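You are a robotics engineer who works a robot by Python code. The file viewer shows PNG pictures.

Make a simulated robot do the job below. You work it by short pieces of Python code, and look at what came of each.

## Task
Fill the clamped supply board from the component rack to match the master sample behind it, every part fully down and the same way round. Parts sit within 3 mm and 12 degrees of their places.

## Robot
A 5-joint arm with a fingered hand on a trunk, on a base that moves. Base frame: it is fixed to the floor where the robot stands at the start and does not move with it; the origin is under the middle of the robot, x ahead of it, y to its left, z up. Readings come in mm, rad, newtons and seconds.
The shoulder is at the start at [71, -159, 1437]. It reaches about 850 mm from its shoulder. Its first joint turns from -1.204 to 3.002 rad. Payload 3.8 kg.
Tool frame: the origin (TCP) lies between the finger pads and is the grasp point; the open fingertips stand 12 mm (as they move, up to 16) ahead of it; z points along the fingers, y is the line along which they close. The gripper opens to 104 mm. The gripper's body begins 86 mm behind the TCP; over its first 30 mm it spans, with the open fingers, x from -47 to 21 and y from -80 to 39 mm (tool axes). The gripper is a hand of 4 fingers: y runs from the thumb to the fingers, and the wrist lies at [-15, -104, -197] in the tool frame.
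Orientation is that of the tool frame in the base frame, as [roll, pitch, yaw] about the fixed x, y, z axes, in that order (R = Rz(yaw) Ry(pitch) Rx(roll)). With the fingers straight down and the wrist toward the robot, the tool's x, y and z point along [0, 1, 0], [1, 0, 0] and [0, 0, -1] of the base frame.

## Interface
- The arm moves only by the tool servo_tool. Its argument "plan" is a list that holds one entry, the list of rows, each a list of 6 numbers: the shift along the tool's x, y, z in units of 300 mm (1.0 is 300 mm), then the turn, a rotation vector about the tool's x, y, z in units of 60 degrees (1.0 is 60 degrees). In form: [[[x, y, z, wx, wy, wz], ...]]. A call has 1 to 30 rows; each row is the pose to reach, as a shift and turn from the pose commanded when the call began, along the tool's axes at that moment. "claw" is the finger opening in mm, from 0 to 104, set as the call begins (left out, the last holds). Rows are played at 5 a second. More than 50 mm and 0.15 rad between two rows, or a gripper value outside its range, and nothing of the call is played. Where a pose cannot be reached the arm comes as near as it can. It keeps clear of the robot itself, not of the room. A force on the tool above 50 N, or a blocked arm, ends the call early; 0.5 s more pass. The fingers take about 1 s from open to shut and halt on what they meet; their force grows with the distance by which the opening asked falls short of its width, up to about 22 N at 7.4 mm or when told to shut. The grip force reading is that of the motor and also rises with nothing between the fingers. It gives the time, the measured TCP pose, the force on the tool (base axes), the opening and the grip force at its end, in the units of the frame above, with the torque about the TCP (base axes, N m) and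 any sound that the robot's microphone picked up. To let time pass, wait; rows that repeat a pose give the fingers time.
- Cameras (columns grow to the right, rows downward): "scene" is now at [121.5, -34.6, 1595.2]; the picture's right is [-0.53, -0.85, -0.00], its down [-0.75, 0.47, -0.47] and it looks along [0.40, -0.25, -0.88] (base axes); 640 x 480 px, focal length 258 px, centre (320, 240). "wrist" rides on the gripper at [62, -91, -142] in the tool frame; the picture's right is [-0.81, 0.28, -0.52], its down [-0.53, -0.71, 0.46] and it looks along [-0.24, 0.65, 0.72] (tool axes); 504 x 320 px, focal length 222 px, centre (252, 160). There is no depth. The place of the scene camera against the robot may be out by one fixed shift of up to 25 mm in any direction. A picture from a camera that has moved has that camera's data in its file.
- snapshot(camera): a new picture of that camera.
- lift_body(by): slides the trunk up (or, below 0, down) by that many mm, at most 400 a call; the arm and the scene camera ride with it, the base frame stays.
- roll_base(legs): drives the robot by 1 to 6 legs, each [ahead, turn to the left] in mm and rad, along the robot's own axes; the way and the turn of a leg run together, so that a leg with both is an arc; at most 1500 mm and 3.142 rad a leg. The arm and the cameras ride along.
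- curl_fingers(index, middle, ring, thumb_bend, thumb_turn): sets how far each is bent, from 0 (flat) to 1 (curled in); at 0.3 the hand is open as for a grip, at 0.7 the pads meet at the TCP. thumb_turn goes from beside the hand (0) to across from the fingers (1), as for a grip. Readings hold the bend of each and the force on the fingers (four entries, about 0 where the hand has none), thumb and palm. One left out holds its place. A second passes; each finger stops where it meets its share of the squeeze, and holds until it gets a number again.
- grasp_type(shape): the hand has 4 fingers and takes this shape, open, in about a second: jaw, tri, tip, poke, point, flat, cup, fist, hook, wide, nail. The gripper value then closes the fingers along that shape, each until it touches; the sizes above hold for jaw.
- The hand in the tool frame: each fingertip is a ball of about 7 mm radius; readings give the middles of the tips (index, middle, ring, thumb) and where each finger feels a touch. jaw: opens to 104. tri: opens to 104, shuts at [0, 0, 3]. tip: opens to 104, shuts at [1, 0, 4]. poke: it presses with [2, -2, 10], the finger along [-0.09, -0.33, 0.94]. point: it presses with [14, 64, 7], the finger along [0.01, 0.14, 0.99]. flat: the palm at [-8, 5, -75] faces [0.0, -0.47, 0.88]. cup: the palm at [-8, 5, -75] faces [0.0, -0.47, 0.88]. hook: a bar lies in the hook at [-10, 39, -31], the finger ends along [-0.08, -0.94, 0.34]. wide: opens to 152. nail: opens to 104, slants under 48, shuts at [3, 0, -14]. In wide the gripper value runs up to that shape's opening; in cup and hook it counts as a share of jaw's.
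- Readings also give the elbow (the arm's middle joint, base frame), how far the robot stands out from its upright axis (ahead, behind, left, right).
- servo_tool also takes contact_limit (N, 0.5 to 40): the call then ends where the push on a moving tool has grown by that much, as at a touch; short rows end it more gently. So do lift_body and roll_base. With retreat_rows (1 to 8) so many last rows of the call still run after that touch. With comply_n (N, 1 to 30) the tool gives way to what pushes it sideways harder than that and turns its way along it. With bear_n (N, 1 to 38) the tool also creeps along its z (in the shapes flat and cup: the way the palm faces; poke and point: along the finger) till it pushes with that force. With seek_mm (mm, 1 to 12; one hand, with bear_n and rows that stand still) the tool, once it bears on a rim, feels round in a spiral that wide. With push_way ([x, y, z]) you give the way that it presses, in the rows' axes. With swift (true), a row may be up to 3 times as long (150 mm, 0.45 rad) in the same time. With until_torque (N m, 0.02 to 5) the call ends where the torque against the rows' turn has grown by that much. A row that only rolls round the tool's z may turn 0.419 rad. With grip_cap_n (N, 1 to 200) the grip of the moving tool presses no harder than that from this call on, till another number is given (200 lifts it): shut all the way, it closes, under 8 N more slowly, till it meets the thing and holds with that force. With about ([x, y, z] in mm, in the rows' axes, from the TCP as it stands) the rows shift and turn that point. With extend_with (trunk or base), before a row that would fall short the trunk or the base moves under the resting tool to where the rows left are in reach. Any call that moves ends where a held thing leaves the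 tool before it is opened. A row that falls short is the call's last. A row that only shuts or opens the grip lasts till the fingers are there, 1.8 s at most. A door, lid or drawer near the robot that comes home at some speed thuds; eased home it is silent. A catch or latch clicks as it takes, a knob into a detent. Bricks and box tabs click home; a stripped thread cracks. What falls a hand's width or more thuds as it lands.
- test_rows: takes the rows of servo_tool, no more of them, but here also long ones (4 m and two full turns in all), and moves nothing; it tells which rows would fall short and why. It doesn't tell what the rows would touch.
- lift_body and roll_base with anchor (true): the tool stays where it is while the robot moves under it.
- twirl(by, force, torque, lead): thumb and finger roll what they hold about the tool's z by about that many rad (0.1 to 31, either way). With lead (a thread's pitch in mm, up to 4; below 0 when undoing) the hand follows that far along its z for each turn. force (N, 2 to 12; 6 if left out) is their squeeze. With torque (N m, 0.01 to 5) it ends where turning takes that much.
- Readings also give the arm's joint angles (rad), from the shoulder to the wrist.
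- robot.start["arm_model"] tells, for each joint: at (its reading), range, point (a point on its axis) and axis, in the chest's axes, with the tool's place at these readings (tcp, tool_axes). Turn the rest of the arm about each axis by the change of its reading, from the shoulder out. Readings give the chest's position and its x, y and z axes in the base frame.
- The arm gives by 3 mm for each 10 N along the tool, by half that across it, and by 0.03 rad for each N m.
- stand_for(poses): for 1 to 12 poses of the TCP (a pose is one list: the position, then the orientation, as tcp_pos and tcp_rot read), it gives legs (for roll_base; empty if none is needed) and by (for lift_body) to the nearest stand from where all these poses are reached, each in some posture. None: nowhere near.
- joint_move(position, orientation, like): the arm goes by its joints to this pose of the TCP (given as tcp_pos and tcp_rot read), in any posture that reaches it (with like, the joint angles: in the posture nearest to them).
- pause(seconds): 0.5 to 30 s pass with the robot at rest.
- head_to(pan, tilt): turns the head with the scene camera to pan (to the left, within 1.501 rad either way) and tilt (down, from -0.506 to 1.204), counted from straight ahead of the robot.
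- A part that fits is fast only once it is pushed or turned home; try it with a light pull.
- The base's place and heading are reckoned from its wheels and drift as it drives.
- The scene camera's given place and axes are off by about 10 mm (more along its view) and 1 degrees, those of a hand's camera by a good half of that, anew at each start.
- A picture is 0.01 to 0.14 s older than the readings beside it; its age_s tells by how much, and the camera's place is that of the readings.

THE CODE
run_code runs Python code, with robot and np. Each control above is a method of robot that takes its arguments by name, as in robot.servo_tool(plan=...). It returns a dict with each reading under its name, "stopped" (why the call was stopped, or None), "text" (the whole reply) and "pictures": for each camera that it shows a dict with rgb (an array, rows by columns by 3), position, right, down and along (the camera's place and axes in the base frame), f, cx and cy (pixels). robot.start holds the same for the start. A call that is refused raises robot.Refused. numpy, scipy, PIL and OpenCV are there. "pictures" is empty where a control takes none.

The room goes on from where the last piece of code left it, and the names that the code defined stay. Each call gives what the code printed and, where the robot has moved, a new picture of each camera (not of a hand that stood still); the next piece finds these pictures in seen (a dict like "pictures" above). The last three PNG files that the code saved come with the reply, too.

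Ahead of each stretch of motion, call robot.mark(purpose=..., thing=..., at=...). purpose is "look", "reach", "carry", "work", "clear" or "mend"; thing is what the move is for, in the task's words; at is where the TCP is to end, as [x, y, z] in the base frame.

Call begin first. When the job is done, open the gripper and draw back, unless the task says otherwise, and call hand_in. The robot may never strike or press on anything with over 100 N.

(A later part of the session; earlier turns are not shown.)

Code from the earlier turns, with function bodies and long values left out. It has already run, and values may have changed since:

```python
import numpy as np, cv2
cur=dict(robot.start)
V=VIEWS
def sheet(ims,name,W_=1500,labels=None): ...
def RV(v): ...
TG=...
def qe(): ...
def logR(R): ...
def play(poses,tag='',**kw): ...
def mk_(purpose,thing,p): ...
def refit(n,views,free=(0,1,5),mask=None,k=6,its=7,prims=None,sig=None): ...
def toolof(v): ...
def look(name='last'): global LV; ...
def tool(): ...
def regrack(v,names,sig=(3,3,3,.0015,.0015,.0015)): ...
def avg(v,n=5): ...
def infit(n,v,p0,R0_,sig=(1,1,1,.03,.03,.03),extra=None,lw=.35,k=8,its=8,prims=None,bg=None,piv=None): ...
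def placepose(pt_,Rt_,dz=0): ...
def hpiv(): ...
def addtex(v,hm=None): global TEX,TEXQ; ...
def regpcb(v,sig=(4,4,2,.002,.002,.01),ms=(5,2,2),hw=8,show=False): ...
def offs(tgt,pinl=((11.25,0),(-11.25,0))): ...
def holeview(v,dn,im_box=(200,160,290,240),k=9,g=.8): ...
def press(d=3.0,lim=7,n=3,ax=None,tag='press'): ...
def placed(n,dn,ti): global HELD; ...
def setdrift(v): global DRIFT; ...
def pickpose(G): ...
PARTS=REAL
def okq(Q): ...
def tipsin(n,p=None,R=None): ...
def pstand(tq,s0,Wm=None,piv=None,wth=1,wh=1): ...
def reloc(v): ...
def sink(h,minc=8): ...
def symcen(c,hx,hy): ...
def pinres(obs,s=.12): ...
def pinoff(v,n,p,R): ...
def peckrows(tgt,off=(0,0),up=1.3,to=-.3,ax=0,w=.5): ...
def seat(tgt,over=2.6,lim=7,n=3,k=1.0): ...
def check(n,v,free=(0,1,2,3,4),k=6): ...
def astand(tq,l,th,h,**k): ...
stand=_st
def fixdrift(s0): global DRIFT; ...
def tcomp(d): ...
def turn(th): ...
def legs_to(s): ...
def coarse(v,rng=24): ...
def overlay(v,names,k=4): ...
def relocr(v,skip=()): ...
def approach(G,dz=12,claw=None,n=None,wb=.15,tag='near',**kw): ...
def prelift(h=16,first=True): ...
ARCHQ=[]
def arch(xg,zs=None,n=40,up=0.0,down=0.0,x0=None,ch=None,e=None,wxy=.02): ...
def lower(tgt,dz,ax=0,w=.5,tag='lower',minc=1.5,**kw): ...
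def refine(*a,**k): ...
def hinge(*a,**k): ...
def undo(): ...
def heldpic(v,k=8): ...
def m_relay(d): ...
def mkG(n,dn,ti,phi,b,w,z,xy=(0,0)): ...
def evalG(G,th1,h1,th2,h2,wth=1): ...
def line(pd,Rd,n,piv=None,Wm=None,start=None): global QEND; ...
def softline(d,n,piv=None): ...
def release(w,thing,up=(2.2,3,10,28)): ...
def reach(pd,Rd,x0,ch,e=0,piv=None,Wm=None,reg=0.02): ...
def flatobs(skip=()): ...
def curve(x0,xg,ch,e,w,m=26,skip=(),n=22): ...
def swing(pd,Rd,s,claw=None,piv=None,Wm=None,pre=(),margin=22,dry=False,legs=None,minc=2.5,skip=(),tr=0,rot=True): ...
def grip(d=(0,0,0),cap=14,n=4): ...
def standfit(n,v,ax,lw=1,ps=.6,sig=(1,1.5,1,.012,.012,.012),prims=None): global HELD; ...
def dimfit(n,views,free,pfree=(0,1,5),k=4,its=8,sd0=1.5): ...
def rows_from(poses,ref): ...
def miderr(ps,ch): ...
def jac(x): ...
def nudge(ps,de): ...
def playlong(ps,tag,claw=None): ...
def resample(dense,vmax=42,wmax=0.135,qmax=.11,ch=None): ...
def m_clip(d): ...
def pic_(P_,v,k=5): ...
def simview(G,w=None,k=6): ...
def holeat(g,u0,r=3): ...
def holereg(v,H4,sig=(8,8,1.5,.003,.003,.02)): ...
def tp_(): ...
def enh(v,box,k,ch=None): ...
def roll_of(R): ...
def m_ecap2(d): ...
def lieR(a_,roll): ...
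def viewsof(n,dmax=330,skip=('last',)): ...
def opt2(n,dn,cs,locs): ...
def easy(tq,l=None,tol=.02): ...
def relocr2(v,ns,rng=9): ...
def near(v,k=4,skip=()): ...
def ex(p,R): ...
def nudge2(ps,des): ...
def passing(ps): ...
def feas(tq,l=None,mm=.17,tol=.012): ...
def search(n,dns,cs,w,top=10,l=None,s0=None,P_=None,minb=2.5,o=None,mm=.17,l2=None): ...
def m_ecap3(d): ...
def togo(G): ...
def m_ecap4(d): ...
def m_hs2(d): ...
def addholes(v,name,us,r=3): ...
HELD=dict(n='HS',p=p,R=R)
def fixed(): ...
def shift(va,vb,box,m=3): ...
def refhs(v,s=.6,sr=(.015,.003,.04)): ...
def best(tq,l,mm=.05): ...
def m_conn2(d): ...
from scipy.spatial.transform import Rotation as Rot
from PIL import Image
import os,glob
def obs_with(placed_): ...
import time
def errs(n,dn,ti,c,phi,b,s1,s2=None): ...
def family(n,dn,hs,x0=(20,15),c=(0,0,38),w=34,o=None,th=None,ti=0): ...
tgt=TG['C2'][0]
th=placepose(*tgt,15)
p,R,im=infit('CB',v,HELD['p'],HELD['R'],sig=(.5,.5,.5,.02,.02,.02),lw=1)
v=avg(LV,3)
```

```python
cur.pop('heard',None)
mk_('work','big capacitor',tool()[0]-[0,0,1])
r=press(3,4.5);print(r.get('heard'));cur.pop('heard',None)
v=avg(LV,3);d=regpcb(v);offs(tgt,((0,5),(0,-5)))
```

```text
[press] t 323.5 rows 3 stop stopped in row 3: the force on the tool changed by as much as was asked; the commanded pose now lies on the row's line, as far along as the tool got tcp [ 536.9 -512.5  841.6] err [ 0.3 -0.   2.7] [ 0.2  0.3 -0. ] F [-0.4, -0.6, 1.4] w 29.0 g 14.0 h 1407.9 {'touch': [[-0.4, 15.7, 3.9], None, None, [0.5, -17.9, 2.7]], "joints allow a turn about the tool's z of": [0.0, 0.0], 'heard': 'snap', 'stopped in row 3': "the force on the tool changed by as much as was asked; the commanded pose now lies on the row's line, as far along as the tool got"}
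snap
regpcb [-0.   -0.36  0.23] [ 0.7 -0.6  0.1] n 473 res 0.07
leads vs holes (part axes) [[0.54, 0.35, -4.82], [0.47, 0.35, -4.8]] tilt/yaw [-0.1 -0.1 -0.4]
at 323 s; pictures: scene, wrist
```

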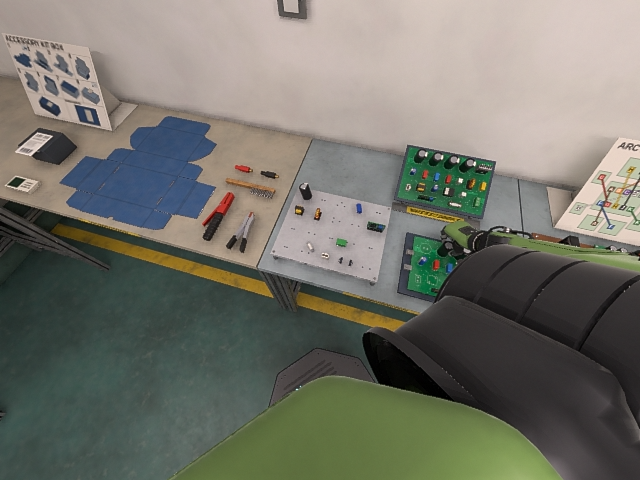

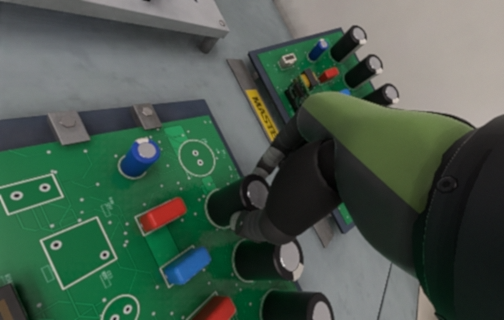

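```python
setdrift(v);placed('CB','C2',0)
release(47,'big capacitor',up=(1.5,2.5,10,24))
v=V['CBc']=avg(LV,4);regpcb(v);ims=check('CB',v);addtex(v);setdrift(v);print(qe())
print(viewsof('CA'))
p,R,im2=refit('CA',[V[k] for k in('CBh','CBd','CBg','HSd0','HSl') ],free=range(6),k=5,sig=[3,3,3,.1,.1,.2]);print(p,Rot.from_matrix(R).as_euler('xyz',degrees=True))
sheet(ims+im2,'a.png')
```

```text
drift [2.5 3.5] 0.73 stand (-24,-244,43.5,1408)
[release] t 324.8 rows 4 stop None tcp [ 537.6 -512.5  865.8] err [ 0.2  0.3 -0. ] [ 0.3 -0.1  0.1] F [-0.5, -0.3, 0.1] w 46.7 g 0.1 h 1408.0 {"joints allow a turn about the tool's z of": [0.0, 0.0]}
regpcb [ 0.05 -0.6  -0.16] [ 0.7 -0.2  1.7] n 408 res 0.07
CB refit [ 0.05  0.01  0.02 -0.01  0.03] sd [0.13 0.08 0.19 0.13 0.13] rms 5.2
drift [1.6 1.6] 0.82 stand (-24,-246,43.6,1408)
(array([-0.9 ,  1.16,  1.4 , -0.07,  1.33]), -0.006377859764553522)
[(204, 'HSd'), (205, 'HSg'), (208, 'CBd'), (208, 'CBg'), (222, 'HSd0'), (240, 'HSl'), (242, 'CBh'), (260, 'r3'), (262, 'HSh'), (288, 'WAg'), (293, 'WAm'), (295, 'WAd'), (301, 'WAl'), (323, 'WAh')]
CA refit [ 0.06 -0.    0.13 -0.1   0.16  0.55] sd [0.04 0.03 0.04 0.05 0.07 0.13] rms 4.5
[651.62 -41.98 829.53] [ 0.94 16.7  71.28]
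at 325 s; pictures: scene, wrist
```

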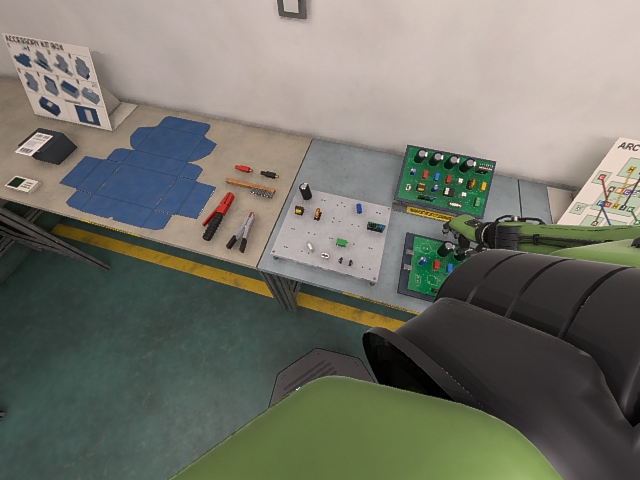

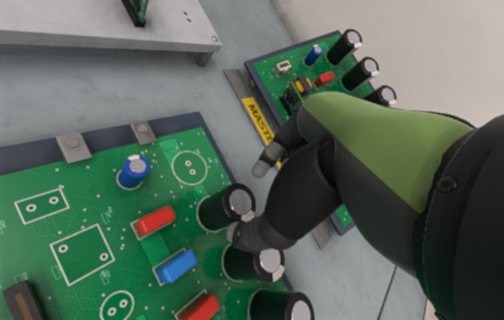

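View /tmp/a.png

```text
The path /tmp/a.png does not exist. Please provide a valid path.
```

```python
PARTS['CA'].update(p=p,R=R);sheet(ims+im2,'b.png');print(os.getcwd())
family('CA','C1',range(1340,1411,10),x0=(0,25))
for th in (50,57,64):
    print(th);family('CA','C1',range(1380,1471,30),x0=(-10,20),th=th)
```

```text
/workdir/runs/start0
1340 [-1.3 29.5] 0.0 [ 0.58  0.18  1.07 -1.11 -0.75] [-0.47  0.89  1.78 -1.37  1.1 ] (24.7, 'rack', 0) (13.3, 'E1', 13)
1350 [-2.6 27.9] 0.0 [ 0.59  0.18  1.02 -1.08 -0.72] [-0.46  0.87  1.75 -1.34  1.11] (24.7, 'rack', 0) (13.3, 'E1', 13)
1360 [-3.8 26.3] 0.0 [ 0.61  0.18  0.96 -1.05 -0.69] [-0.46  0.85  1.72 -1.31  1.13] (24.7, 'rack', 0) (13.4, 'E1', 13)
1370 [-5.2 24.6] 0.0 [ 0.63  0.18  0.9  -1.02 -0.66] [-0.45  0.83  1.68 -1.28  1.16] (24.7, 'rack', 0) (13.5, 'E1', 13)
1380 [-6.6 22.9] 0.0 [ 0.65  0.18  0.82 -0.99 -0.63] [-0.44  0.82  1.65 -1.25  1.18] (24.7, 'rack', 0) (13.6, 'E1', 13)
1390 [-8.2 21.2] 0.0 [ 0.68  0.18  0.74 -0.95 -0.59] [-0.43  0.8   1.61 -1.22  1.2 ] (24.8, 'rack', 0) (13.7, 'E1', 13)
1400 [-9.9 19.3] 0.0 [ 0.71  0.18  0.65 -0.9  -0.56] [-0.42  0.78  1.58 -1.18  1.23] (24.8, 'rack', 0) (13.8, 'E1', 13)
1410 [-11.6  17.4] 0.0 [ 0.76  0.17  0.53 -0.84 -0.52] [-0.41  0.77  1.54 -1.15  1.26] (24.9, 'rack', 0) (13.9, 'E1', 12)
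50
1380 [-4.6 29.9] 0.0 [ 0.5   0.28  1.02 -1.   -0.6 ] [-0.54  0.87  1.64 -1.3   1.25] (24.6, 'rack', 0) (13.2, 'E1', 13)
1410 [-8.7 24.7] 0.0 [ 0.57  0.27  0.81 -0.91 -0.52] [-0.5   0.81  1.53 -1.2   1.31] (24.7, 'rack', 0) (13.6, 'E1', 13)
1440 [-13.7  18.9] 0.0 [ 0.7   0.27  0.48 -0.74 -0.42] [-0.46  0.76  1.41 -1.09  1.39] (24.9, 'rack', 0) (14.0, 'E1', 12)
1470 [-18.8   4.2] 5000.0 [ 0.81  0.32  0.19 -0.63 -0.25] [-0.51  0.75  1.3  -0.8   1.64] (25.2, 'rack', 0) (14.4, 'E1', 12)
57
1380 [-2.  37.4] 0.0 [ 0.33  0.41  1.18 -0.97 -0.54] [-0.66  0.89  1.61 -1.35  1.31] (24.5, 'rack', 0) (12.8, 'E1', 13)
1410 [-5.7 32.4] 0.0 [ 0.39  0.39  1.   -0.91 -0.48] [-0.61  0.84  1.5  -1.25  1.36] (24.6, 'rack', 0) (13.1, 'E1', 13)
1440 [-9.8 27.1] 0.0 [ 0.48  0.37  0.78 -0.81 -0.4 ] [-0.55  0.78  1.38 -1.14  1.41] (24.7, 'rack', 0) (13.6, 'E1', 13)
1470 [-14.6  21.1] 0.0 [ 0.66  0.36  0.37 -0.61 -0.34] [-0.5   0.74  1.25 -1.01  1.49] (24.9, 'rack', 0) (14.1, 'E1', 12)
64
1380 [ 0.8 44.1] 0.0 [ 0.15  0.54  1.29 -0.92 -0.43] [-0.76  0.89  1.57 -1.38  1.37] (24.5, 'rack', 0) (12.3, 'E1', 13)
1410 [-2.6 39.3] 0.0 [ 0.22  0.51  1.13 -0.87 -0.39] [-0.7   0.84  1.46 -1.28  1.4 ] (24.5, 'rack', 0) (12.6, 'E1', 13)
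1440 [-6.3 34.4] 0.0 [ 0.3   0.48  0.94 -0.8  -0.34] [-0.64  0.78  1.34 -1.17  1.44] (24.6, 'rack', 0) (13.1, 'E1', 13)
1470 [-10.4  29.2] 0.0 [ 0.41  0.45  0.69 -0.69 -0.29] [-0.57  0.73  1.2  -1.05  1.49] (24.7, 'rack', 0) (13.6, 'E1', 13)
at 325 s; pictures: none, as the robot has not moved
```

```python
for f in glob.glob('*.png'):print(f,time.time()-os.path.getmtime(f),Image.open(f).size,os.path.getsize(f))
print([i.shape for i in ims+im2])
```

```text
r1.png 7516.044228076935 (1480, 1280) 635030
a.png 17.687036752700806 (927, 2615) 545912
c.png 3198.4193165302277 (760, 760) 278156
r4.png 7515.295797109604 (1480, 1280) 920392
b.png 7.296694040298462 (927, 2615) 545912
[(402, 924, 3), (385, 710, 3), (440, 800, 3), (435, 810, 3), (485, 910, 3), (450, 850, 3)]
at 325 s; pictures: none, as the robot has not moved
```

View /workdir/runs/start0/b.png

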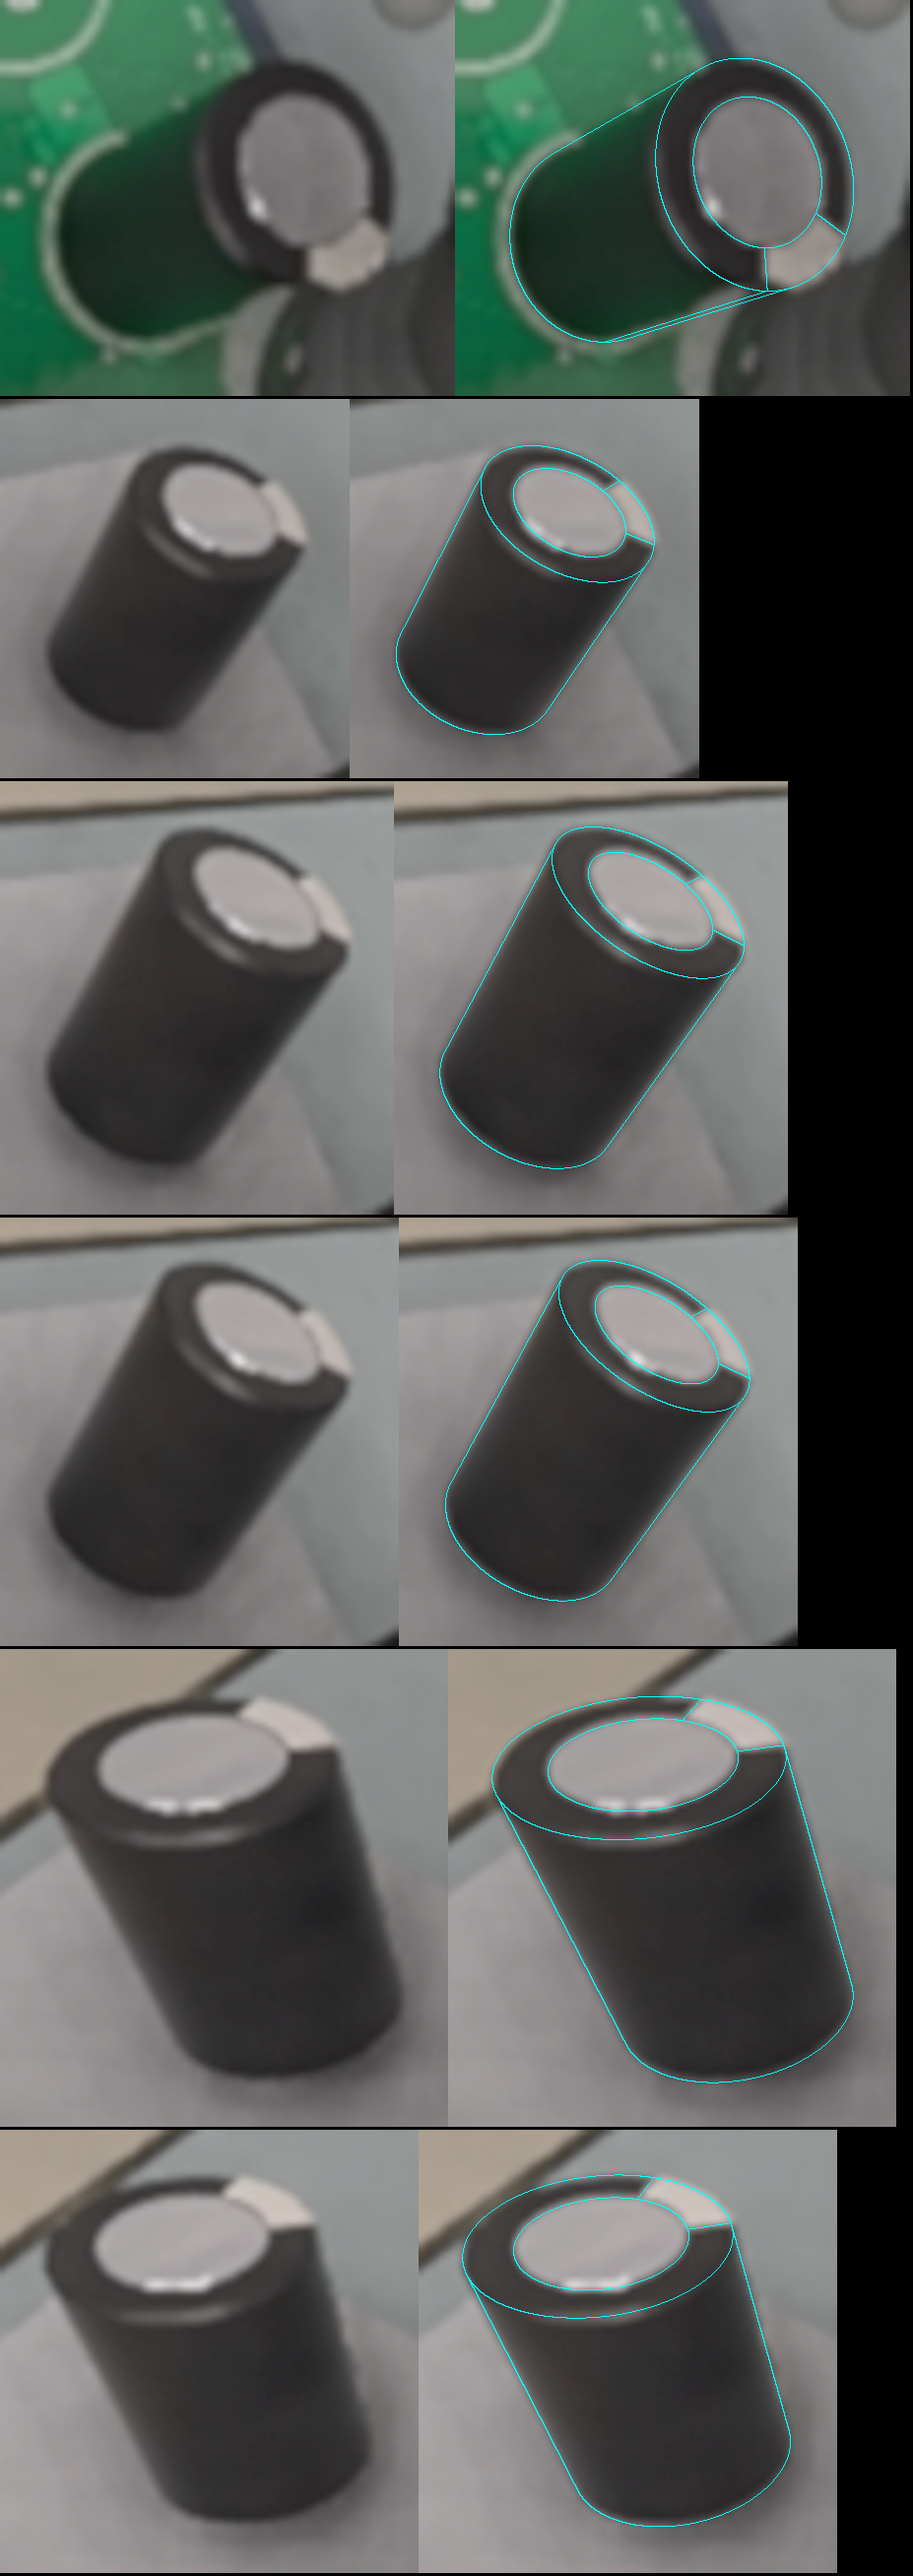

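```python
G=mkG('CA','C1',0,-7.2,22.2,34.2,38);tp=pickpose(G);axz=PARTS['CA']['R'][:,2];s=stand();s[3]=1384
swing(tp[0]+axz*30,tp[1],s,claw=48,rot=False,dry=True);print(np.array(ARCHQ)[::8])
mk_('reach','big capacitor',tp[0])
swing(tp[0]+axz*30,tp[1],s,claw=48,rot=False)
v=V['CAh0']=avg(LV,3);relocr2(v,near(v));print(near(v))
sheet(overlay(v,near(v),5),'a.png')
```

```text
swing raise 0 q [ 0.67  0.17  0.87 -1.07 -0.62] sweep {'CA': (34.9, 0), 'rack': (76.8, 0), 'TR': (86.0, 0)} path {'CB': (12.8, 0), 'CA': (25.1, 53), 'E2': (29.3, 38)} rows 17
[[-0.9   1.16  1.4  -0.07  1.33]
 [-0.69  1.11  1.44 -0.2   1.08]
 [-0.5   0.97  1.48 -0.35  0.82]
 [-0.3   0.79  1.48 -0.51  0.56]
 [-0.08  0.62  1.42 -0.65  0.3 ]
 [ 0.15  0.47  1.31 -0.79  0.03]
 [ 0.39  0.34  1.14 -0.91 -0.24]
 [ 0.6   0.22  0.95 -1.02 -0.51]]
swing raise 0 q [ 0.67  0.17  0.87 -1.07 -0.62] sweep {'CA': (34.9, 0), 'rack': (76.8, 0), 'TR': (86.0, 0)} path {'CB': (12.8, 0), 'CA': (25.1, 53), 'E2': (29.3, 38)} rows 17
nudge ['0/3', '10/5', '15/6']
[swing] t 328.7 rows 17 stop None tcp [657.  -22.1 920.7] err [-1.3  0.6 -1.3] [-0.3 -0.2 -0.2] F [0.4, 0.6, 0.1] w 47.0 g 0.1 h 1408.0 {"joints allow a turn about the tool's z of": [0.0, 0.0]}
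coarse 2.0 [0.5 0. ] 0.0
drift [1.8 0.6] 0.85 stand (-24,-247,43.7,1408)
reg [0.42 1.09 0.78] [0.09 1.02 0.79] rms 5.6 {'hAa': [-0.1, -0.0]}
drift [2.2 1.3] 0.9 stand (-23,-246,43.7,1408)
['TO', 'TR', 'CA']
at 329 s; pictures: scene, wrist, a.png
```

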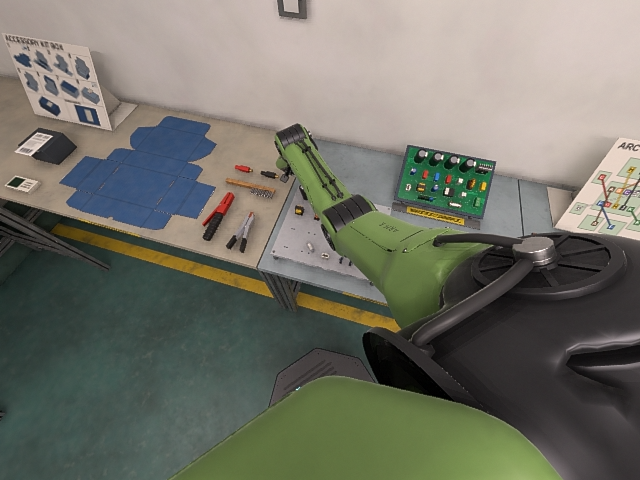

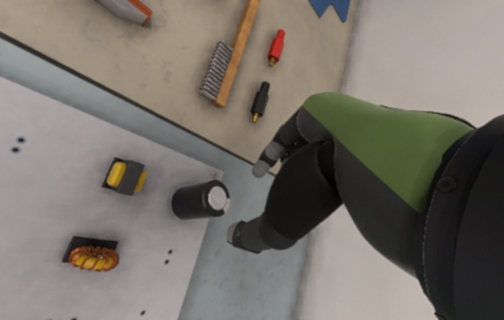

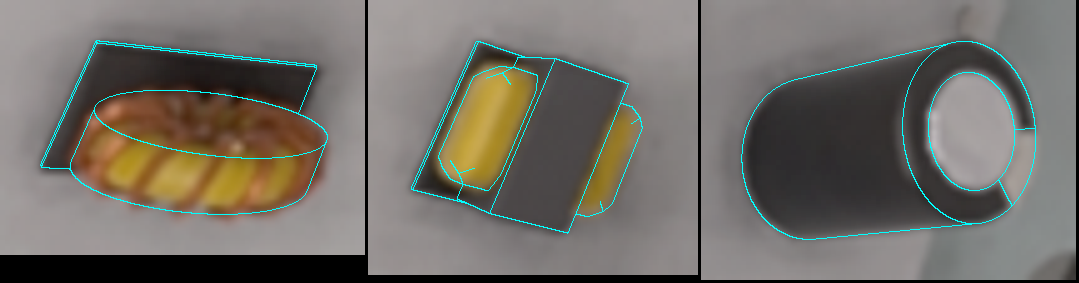

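```python
sink(1384,minc=6)
v=V['CAh']=avg(LV,4);regrack(v,near(v),sig=(2,2,1,.002,.002,.004));setdrift(v)
p,R,ims=refit('CA',[v,V['CAh0'],V['CBd'],V['HSd0']],free=range(6),k=4,sig=[1,1,1,.03,.03,.05]);print(p,Rot.from_matrix(R).as_euler('xyz',degrees=True));PARTS['CA'].update(p=p,R=R)
approach(G,dz=0,claw=46,n=5,wb=.5)
v=V['CAd']=avg(LV,5);regrack(v,near(v),sig=(2,2,1,.002,.002,.004));setdrift(v)
p,R,ims=refit('CA',[v],free=(0,1),k=6);print(togo(G));tipsin('CA')
sheet(overlay(v,near(v),5),'a.png')
```

```text
sink -24 {'CA': (14.4, 11), 'rack': (52.6, 11), 'TR': (65.4, 11)}
lift -24.0 None stand (-24,-247,43.7,1388) tcp [657.1 -21.3 896.9]
reg [ 0.76 -0.07  0.17] [ 3.56  3.57 -2.62] rms 5.9 {}
drift [2.6 3.2] 0.69 stand (-24,-245,43.5,1388)
CA refit [-0.05  0.08  0.18  0.09 -0.18 -0.54] sd [0.04 0.03 0.04 0.06 0.08 0.15] rms 4.4
[651.57 -41.88 829.71] [ 0.78 16.56 70.7 ]
left over [-0.1  0.6 -0.1] {'CA': (4.8, 2), 'rack': (24.8, 4), 'TR': (47.2, 4)}
[near] t 331.0 rows 5 stop None tcp [654.1 -30.9 869.7] err [-0.8 -0.1  0.3] [-0.3 -0.1  0.2] F [-0.5, -0.5, -0.4] w 46.5 g 0.1 h 1388.3 {"joints allow a turn about the tool's z of": [0.0, 0.0]}
reg [1.2  1.38 0.13] [ 0.58  1.98 -2.22] rms 6.0 {}
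drift [3.5 5.6] 0.58 stand (-24,-242,43.4,1388)
CA refit [ 0.25 -0.14] sd [0.06 0.04] rms 4.3
[ 0.01 -1.38  0.06]
tips in part [[31.2, -4.0, 37.8], [-28.9, 3.6, 38.7]] above rack [np.float64(30.9), np.float64(49.0)] [0.0, 0.0, 0.1, 0.0, 0.1, 0.0]
at 331 s; pictures: scene, wrist, a.png
```

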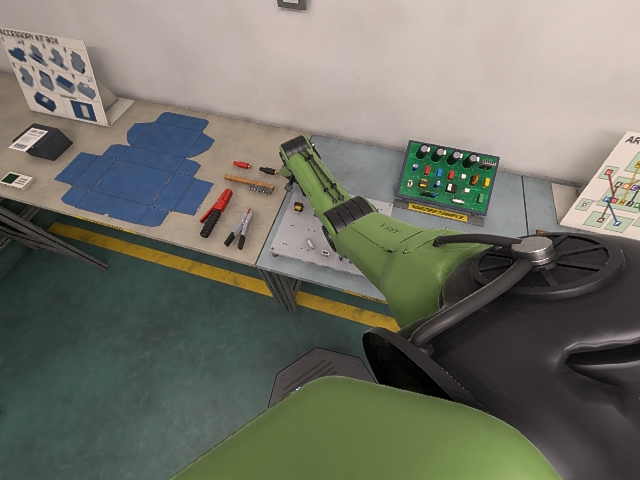

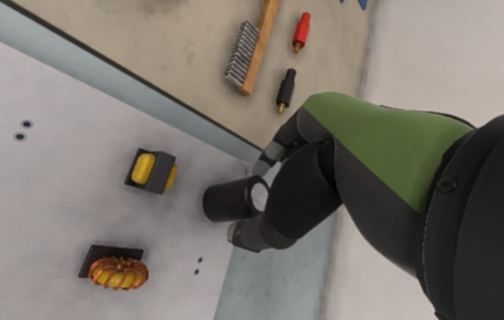

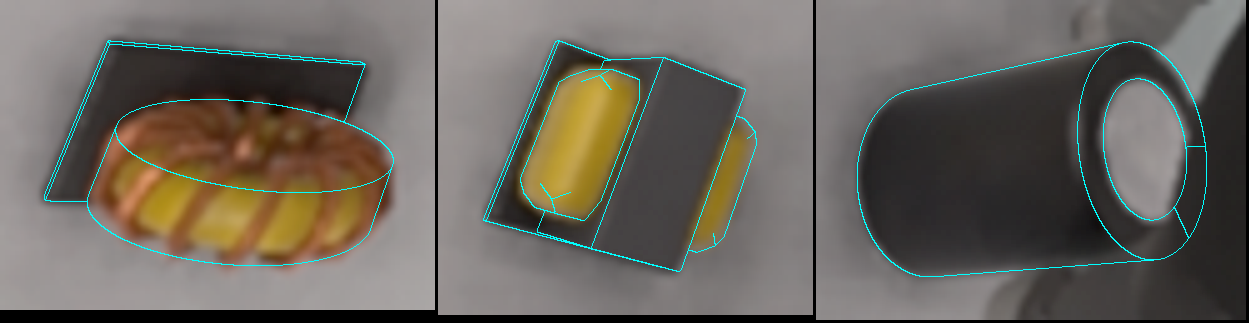

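```python
PARTS['CA']['p'][:2]=p[:2]
d=togo(G)*.8;d[2]=0
grip(d=d,n=6)
v=V['CAg']=avg(LV,5);regrack(v,['TO','TR'],sig=(1,1,.7,.002,.002,.003));setdrift(v)
im=standfit('CA',v,None,sig=(1,1.5,1,.03,.03,.02))
print(tp_());sheet([im],'a.png')
tgt=TG['C1'][0];tq=placepose(*tgt,3)
s=pstand(tq,(np.degrees(stand()[2]),stand()[3]),piv=hpiv(),wth=300,wh=300)
th=placepose(*tgt,15)
swing(th[0],th[1],stand(),piv=hpiv(),pre=prelift(16),rot=False,dry=True);print(np.array(ARCHQ)[::8])
```

```text
[close] t 332.7 rows 6 stop None tcp [655.1 -31.  869.1] err [-0.2 -0.1 -0.5] [-0.1 -0.1 -0.1] F [-0.8, -0.2, 1.0] w 30.6 g 13.8 h 1388.3 {'mean force': [-0.1, -0.38, 0.12], 'touch': [[0.9, 16.7, 3.8], None, None, [0.0, -17.2, 2.8]], "joints allow a turn about the tool's z of": [0.0, 0.0]}
[13.3, 0.1, 0.0, 0.0, 13.3, 0.0] [[0.8, 20.9, 3.9], [0.3, -23.0, 3.3]]
reg [ 0.05 -1.41  0.45] [ 7.37 -2.2  -0.37] rms 6.8 {}
drift [3.8 4.5] 0.57 stand (-23,-244,43.4,1388)
CA infit [ 0.05  0.61 -0.29  1.17 -0.72 -0.45] sd [0.09 0.14 0.21 0.35 0.16 0.79] rms 4.2
height, pinch [0.63]
tips in part [[20.5, -2.9, 38.0], [-23.1, 2.3, 37.6]] above rack [np.float64(33.8), np.float64(46.8)] [13.3, 0.1, 0.0, 0.0, 13.3, 0.0]
[array([20.6, -2.9, 38. ]), array([-23. ,   2.3,  37.6])]
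stand (-23,-244,43.5,1387) [-0.46  0.82  1.63 -1.2   1.23] [ 0.7  0.9 -0.1]
swing raise 0 q [-0.47  0.84  1.67 -1.22  1.24] sweep {'pcb': (10.1, 0), 'CB': (18.8, 0), 'table': (20.1, 0)} path {'pcb': (10.0, 57), 'CB': (18.8, 57), 'clampL1': (19.8, 56)} rows 16
[[ 0.64  0.18  0.88 -1.03 -0.61]
 [ 0.5   0.31  1.11 -1.11 -0.37]
 [ 0.36  0.43  1.28 -1.17 -0.13]
 [ 0.2   0.54  1.42 -1.21  0.11]
 [ 0.04  0.64  1.53 -1.25  0.36]
 [-0.12  0.72  1.61 -1.27  0.61]
 [-0.28  0.79  1.67 -1.28  0.87]
 [-0.43  0.83  1.69 -1.25  1.14]]
at 333 s; pictures: scene, wrist, a.png
```

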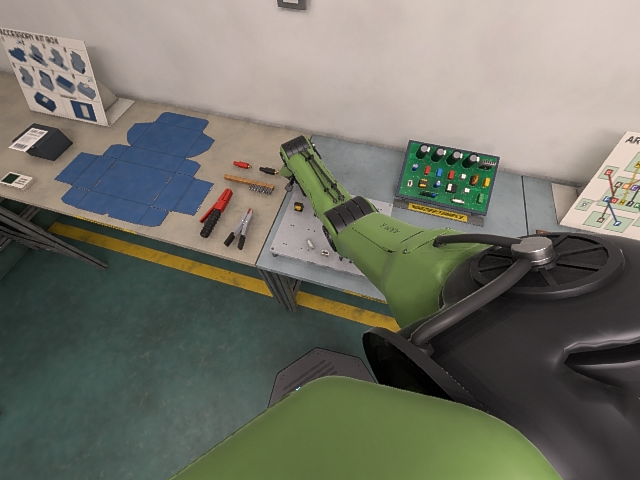

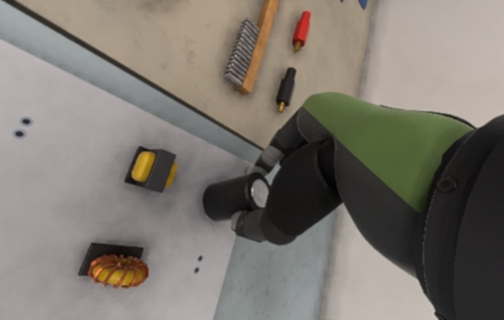

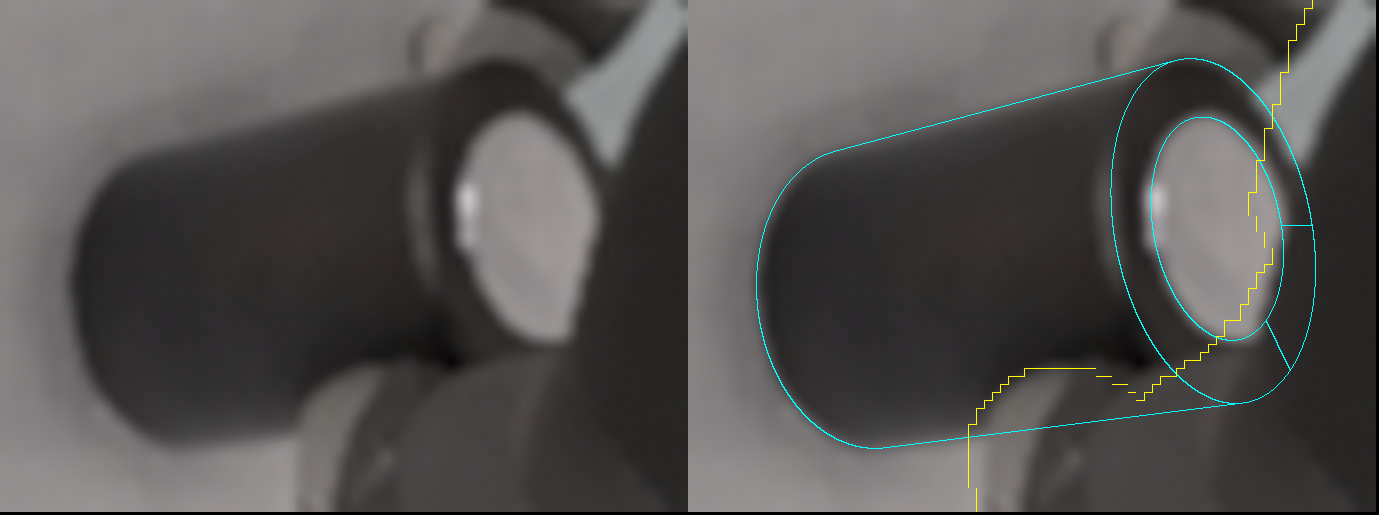

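```python
pt,Rt=toolof(v)
def canpinch(p,R,s=.4):
    t=np.array(cur['fingertips']);m=(t[0]+t[3])/2+[0,1.3,0];d=m-p;d=d-R[:,2]*(d@R[:,2]);return [d[1]/s]
ex=lambda p,R:np.r_[((pt+Rt@p)[2]-830.9)/.5,canpinch(p,R)]
p,R,im=infit('CA',v,HELD['p'],HELD['R'],sig=(1.5,1.5,1.5,.02,.02,.01),extra=ex,lw=1);print(ex(p,R));H0=dict(HELD);HELD.update(p=p,R=R);print(tp_(),H0['p'],p)
sheet([im],'a.png')
```

```text
CA infit [ 0.26 -0.61 -1.02 -0.26 -0.17  0.01] sd [0.09 0.12 0.2  0.24 0.17 0.5 ] rms 4.2
[ 0.1  -1.29]
[array([21.1, -3.6, 37.1]), array([-22.4,   1.7,  36.8])] [14.62  0.37 38.71] [14.77 -0.08 37.74]
at 333 s; pictures: a.png
```

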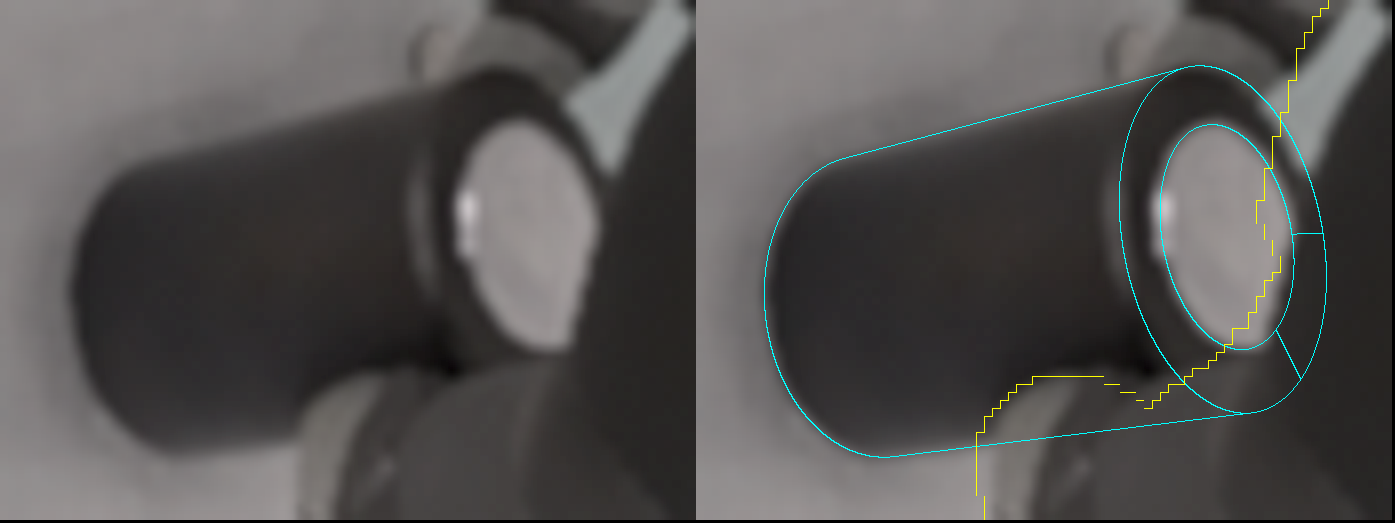

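```python
mk_('carry','big capacitor',placepose(*tgt,0)[0])
th=placepose(*tgt,15)
swing(th[0],th[1],stand(),piv=hpiv(),pre=prelift(16),rot=False)
v=V['CAp0']=avg(LV,5);reloc(v);offs(tgt,((0,5),(0,-5)))
p,R,im=infit('CA',v,HELD['p'],HELD['R'],sig=(.5,.5,.5,.02,.02,.02),lw=1,extra=canpinch)
sheet([im],'a.png');print(cur['finger forces'],cur['fingertips'])
```

```text
swing raise 0 q [-0.47  0.84  1.67 -1.22  1.25] sweep {'pcb': (10.1, 0), 'CB': (18.8, 0), 'table': (20.1, 0)} path {'pcb': (10.0, 57), 'clampL1': (16.2, 56), 'CB': (18.9, 57)} rows 21
nudge ['0/5', '0/5', '-5/4', '-10/4']
[swing] t 337.5 rows 21 stop None tcp [ 539.9 -463.4  858.9] err [-0.8 -2.8  3.3] [-0.4  0.4 -0.4] F [-0.2, 0.2, 0.0] w 30.3 g 14.0 h 1388.3 {'touch': [[0.8, 17.3, 4.1], None, None, [1.7, -17.1, 3.5]], "joints allow a turn about the tool's z of": [0.0, 0.0]}
regpcb [ 0.27  1.1  -0.21] [0.2 0.3 4.8] n 58 res 0.07
drift [2.1 4. ] 0.8 stand (-24,-244,43.6,1388)
leads vs holes (part axes) [[0.26, -1.87, 13.04], [0.25, -1.87, 13.14]] tilt/yaw [-0.6 -0.  -0. ]
CA infit [ 0.68 -0.23  0.21 -0.83  1.33  0.63] sd [0.09 0.15 0.2  0.4  0.22 0.82] rms 4.5
[13.5, 0.1, 0.0, 0.0, 13.4, 0.0] [[0.8, 20.9, 3.9], [-8.2, -2.1, -58.1], [-24.2, -5.3, -65.0], [2.7, -23.1, 2.9]]
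at 338 s; pictures: scene, wrist, a.png
```

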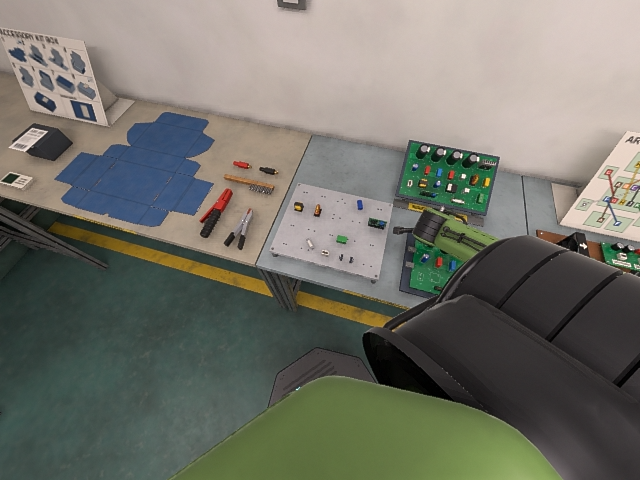

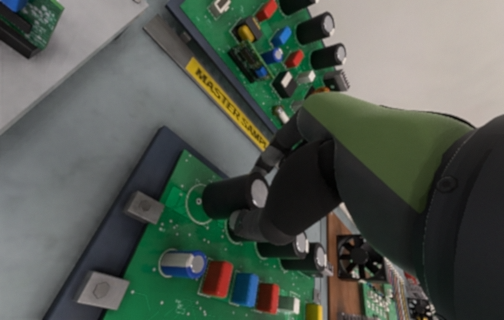

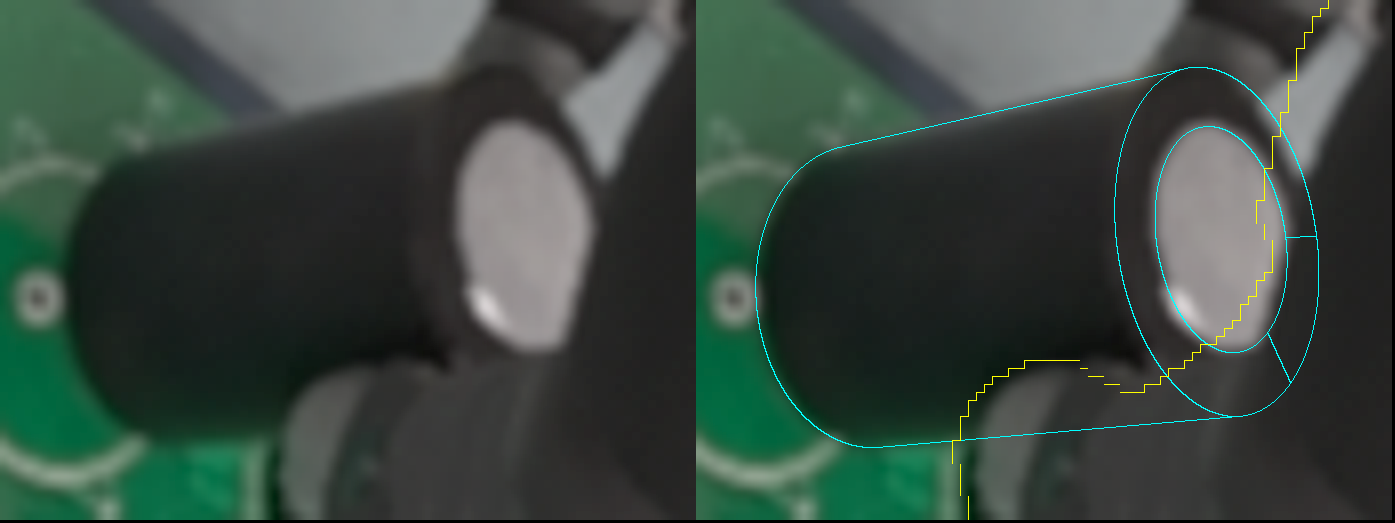

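```python
ax_=-R[:,2];R=RV(ax_*np.radians(2.5))@R;HELD.update(p=p,R=R);offs(tgt,((0,5),(0,-5)))
im0=holeview(v,'C1',(175,160,290,250),7)
lower(tgt,9,ax=0,w=.8)
v=V['CAp']=avg(LV,5);d=regpcb(v);setdrift(v);offs(tgt,((0,5),(0,-5)))
p,R,im=infit('CA',v,HELD['p'],HELD['R'],sig=(.5,.5,.5,.02,.02,.02),lw=1,extra=canpinch);print(cur['fingertips'])
sheet([im0,holeview(v,'C1',(175,160,290,250),6),im],'a.png')
```

```text
leads vs holes (part axes) [[1.21, -0.42, 12.75], [0.72, -0.41, 12.63]] tilt/yaw [ 0.7 -1.2 -2.8]
residual turn [ 0.2  0.2 -0. ]
{'pcb': (4.0, 2), 'table': (14.0, 2), 'CB': (18.6, 0)}
[lower] t 338.4 rows 3 stop None tcp [ 542.  -459.2  850.1] err [1.  2.  0.2] [-0.1  0.1  0.2] F [-0.1, -1.2, -1.2] w 30.3 g 14.4 h 1388.3 {'touch': [[1.2, 17.1, 3.6], None, None, [1.1, -17.1, 3.2]], "joints allow a turn about the tool's z of": [0.0, 0.0]}
regpcb [ 0.14 -0.57  0.44] [-0.2 -0.1 -1.2] n 38 res 0.1
drift [1.9 4.3] 0.71 stand (-25,-244,43.5,1388)
leads vs holes (part axes) [[0.82, 1.3, 4.65], [0.84, 1.3, 4.64]] tilt/yaw [0.  0.3 0.1]
CA infit [ 0.04 -0.01  0.05  0.18  0.38 -0.23] sd [0.1  0.15 0.21 0.41 0.22 0.83] rms 4.5
[[0.8, 20.9, 3.9], [-8.2, -2.1, -58.1], [-24.2, -5.3, -65.0], [2.7, -23.1, 2.9]]
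at 338 s; pictures: scene, wrist, a.png
```

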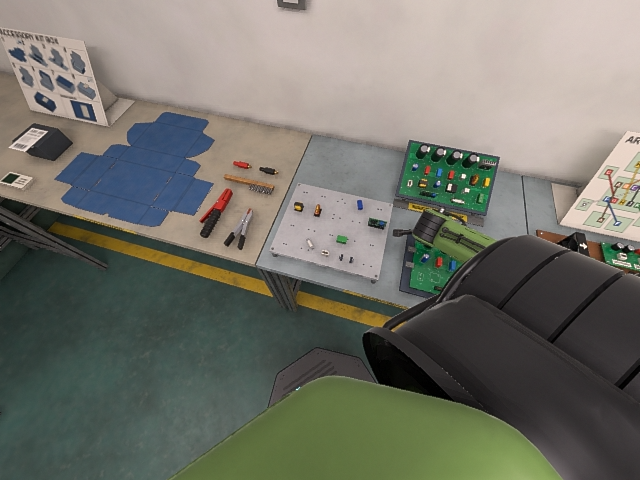

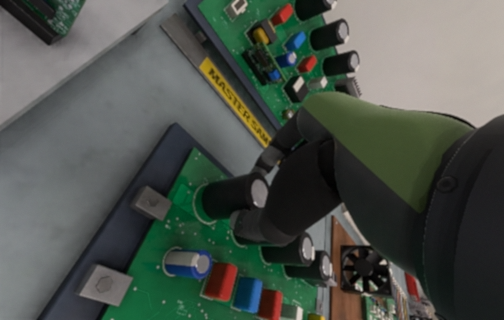

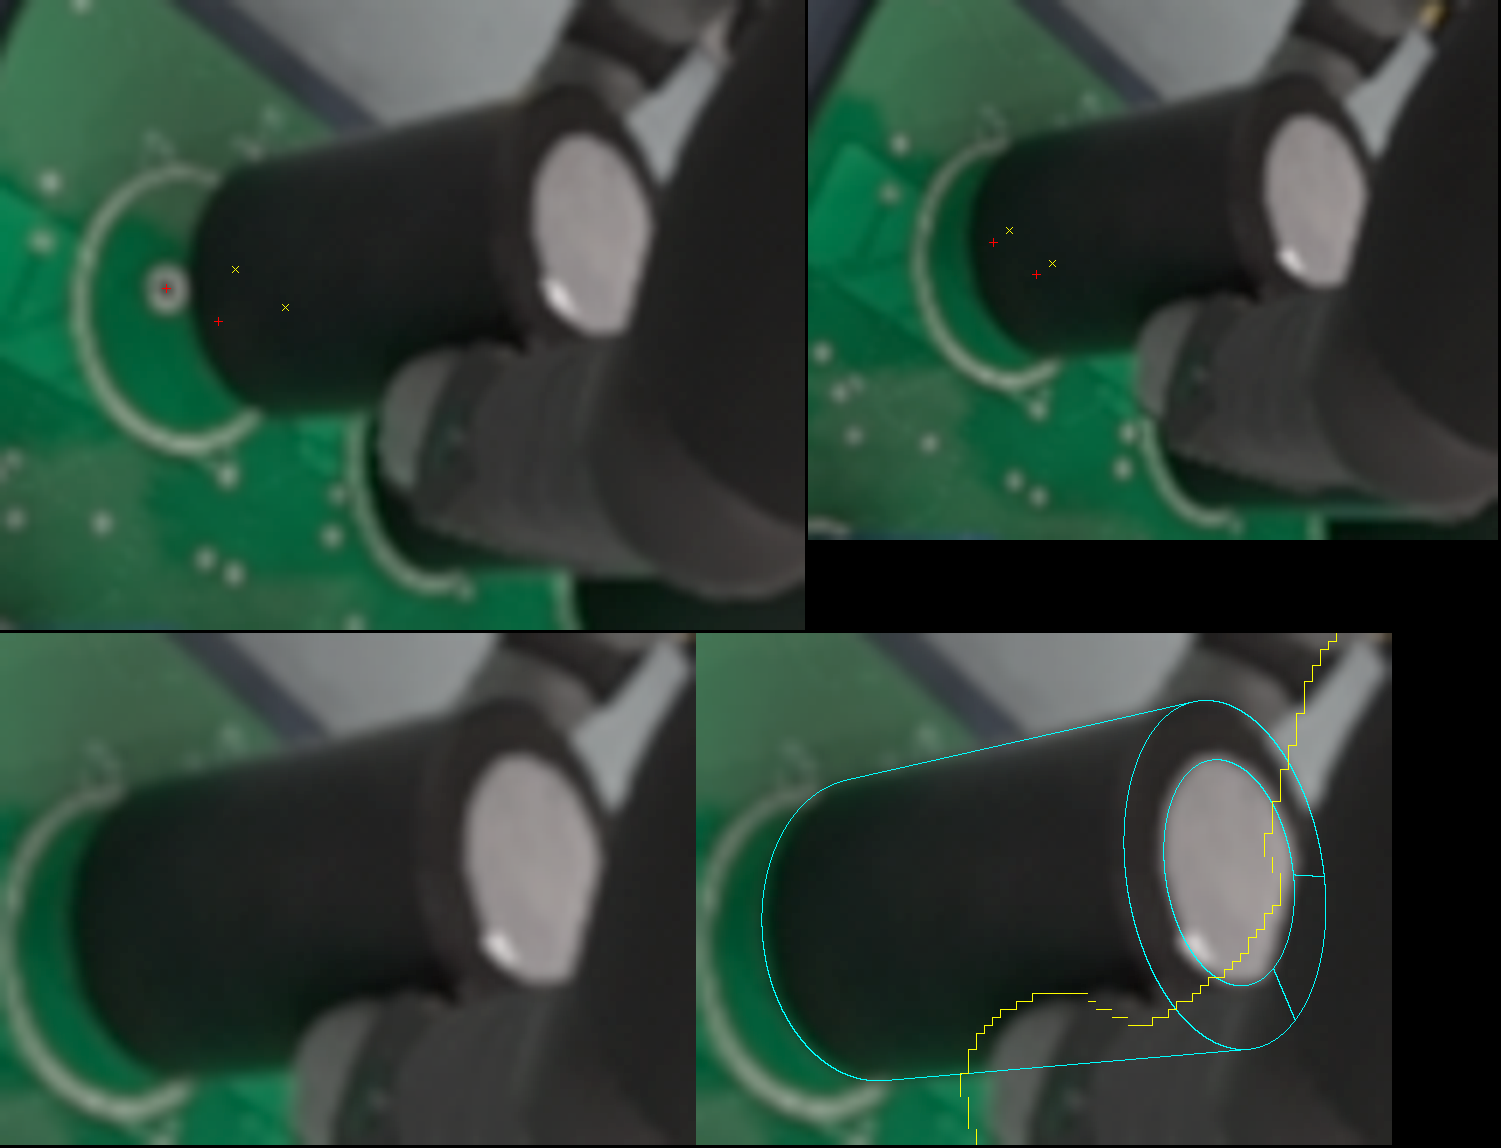

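```python
HELD['p']=(HELD['p']+p)/2;HELD['R']=RV(logR(R@HELD['R'].T)/2)@HELD['R']
r=play(peckrows(tgt,(0,0),up=1.8,ax=0,w=.8),'peck',contact_limit=2.5)
v=avg(LV,3);d=regpcb(v);setdrift(v);offs(tgt,((0,5),(0,-5)));print(r.get('heard'),cur['contact_force'])
```

```text
residual turn [ 0.8  0.9 -0. ]
[peck] t 339.8 rows 5 stop None tcp [ 540.5 -461.   840.6] err [-0.9  0.7 -0.1] [ 0.  -0.1 -0.3] F [0.1, -0.2, 0.6] w 30.5 g 14.4 h 1388.3 {'touch': [[0.5, 16.8, 3.8], None, None, [1.0, -17.3, 2.8]], "joints allow a turn about the tool's z of": [0.0, 0.0]}
regpcb [ 0.59 -0.47  0.38] [0.1 0.  0.2] n 37 res 0.07
drift [2.4 3.5] 0.65 stand (-25,-245,43.5,1388)
leads vs holes (part axes) [[-0.26, 0.29, -4.93], [-0.31, 0.29, -5.08]] tilt/yaw [ 0.9  0.8 -0.3]
None [0.1, -0.2, 0.6]
at 340 s; pictures: scene, wrist
```

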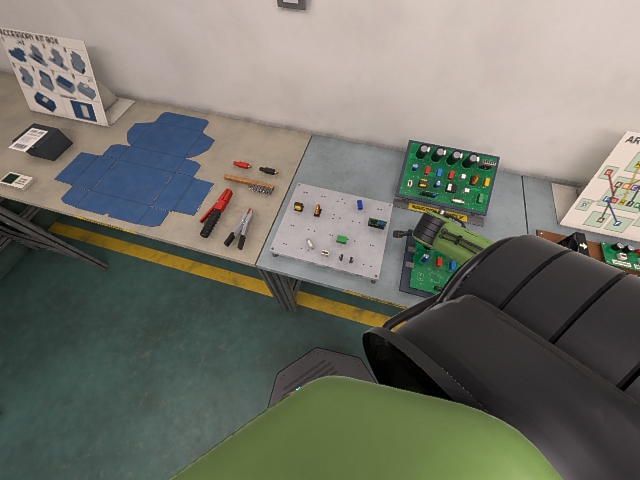

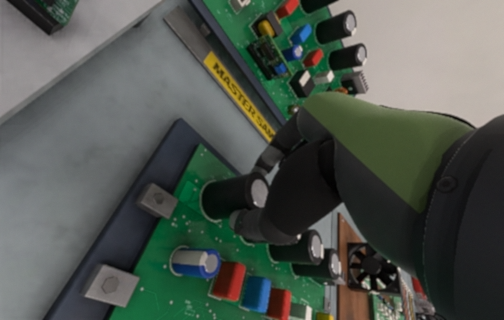

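```python
mk_('work','big capacitor',tool()[0]-[0,0,1])
r=press(3.5,5);print(r.get('heard'));cur.pop('heard',None)
v=avg(LV,3);d=regpcb(v);offs(tgt,((0,5),(0,-5)))
```

```text
[press] t 341.1 rows 3 stop stopped in row 3: the force on the tool changed by as much as was asked; the commanded pose now lies on the row's line, as far along as the tool got tcp [ 540.2 -462.7  840.5] err [-1. -1.  3.] [-0.2 -0.   0.1] F [0.7, 1.4, 1.6] w 30.2 g 13.9 h 1388.3 {'touch': [[0.0, 16.8, 3.3], None, None, [1.1, -17.1, 2.9]], "joints allow a turn about the tool's z of": [0.0, 0.0], 'heard': 'snap', 'stopped in row 3': "the force on the tool changed by as much as was asked; the commanded pose now lies on the row's line, as far along as the tool got"}
snap
regpcb [0.95 1.58 0.2 ] [-0.1 -0.2 -0.5] n 34 res 0.09
leads vs holes (part axes) [[-0.37, 0.65, -5.18], [-0.41, 0.65, -5.35]] tilt/yaw [ 1.   0.9 -0.2]
at 341 s; pictures: scene, wrist
```

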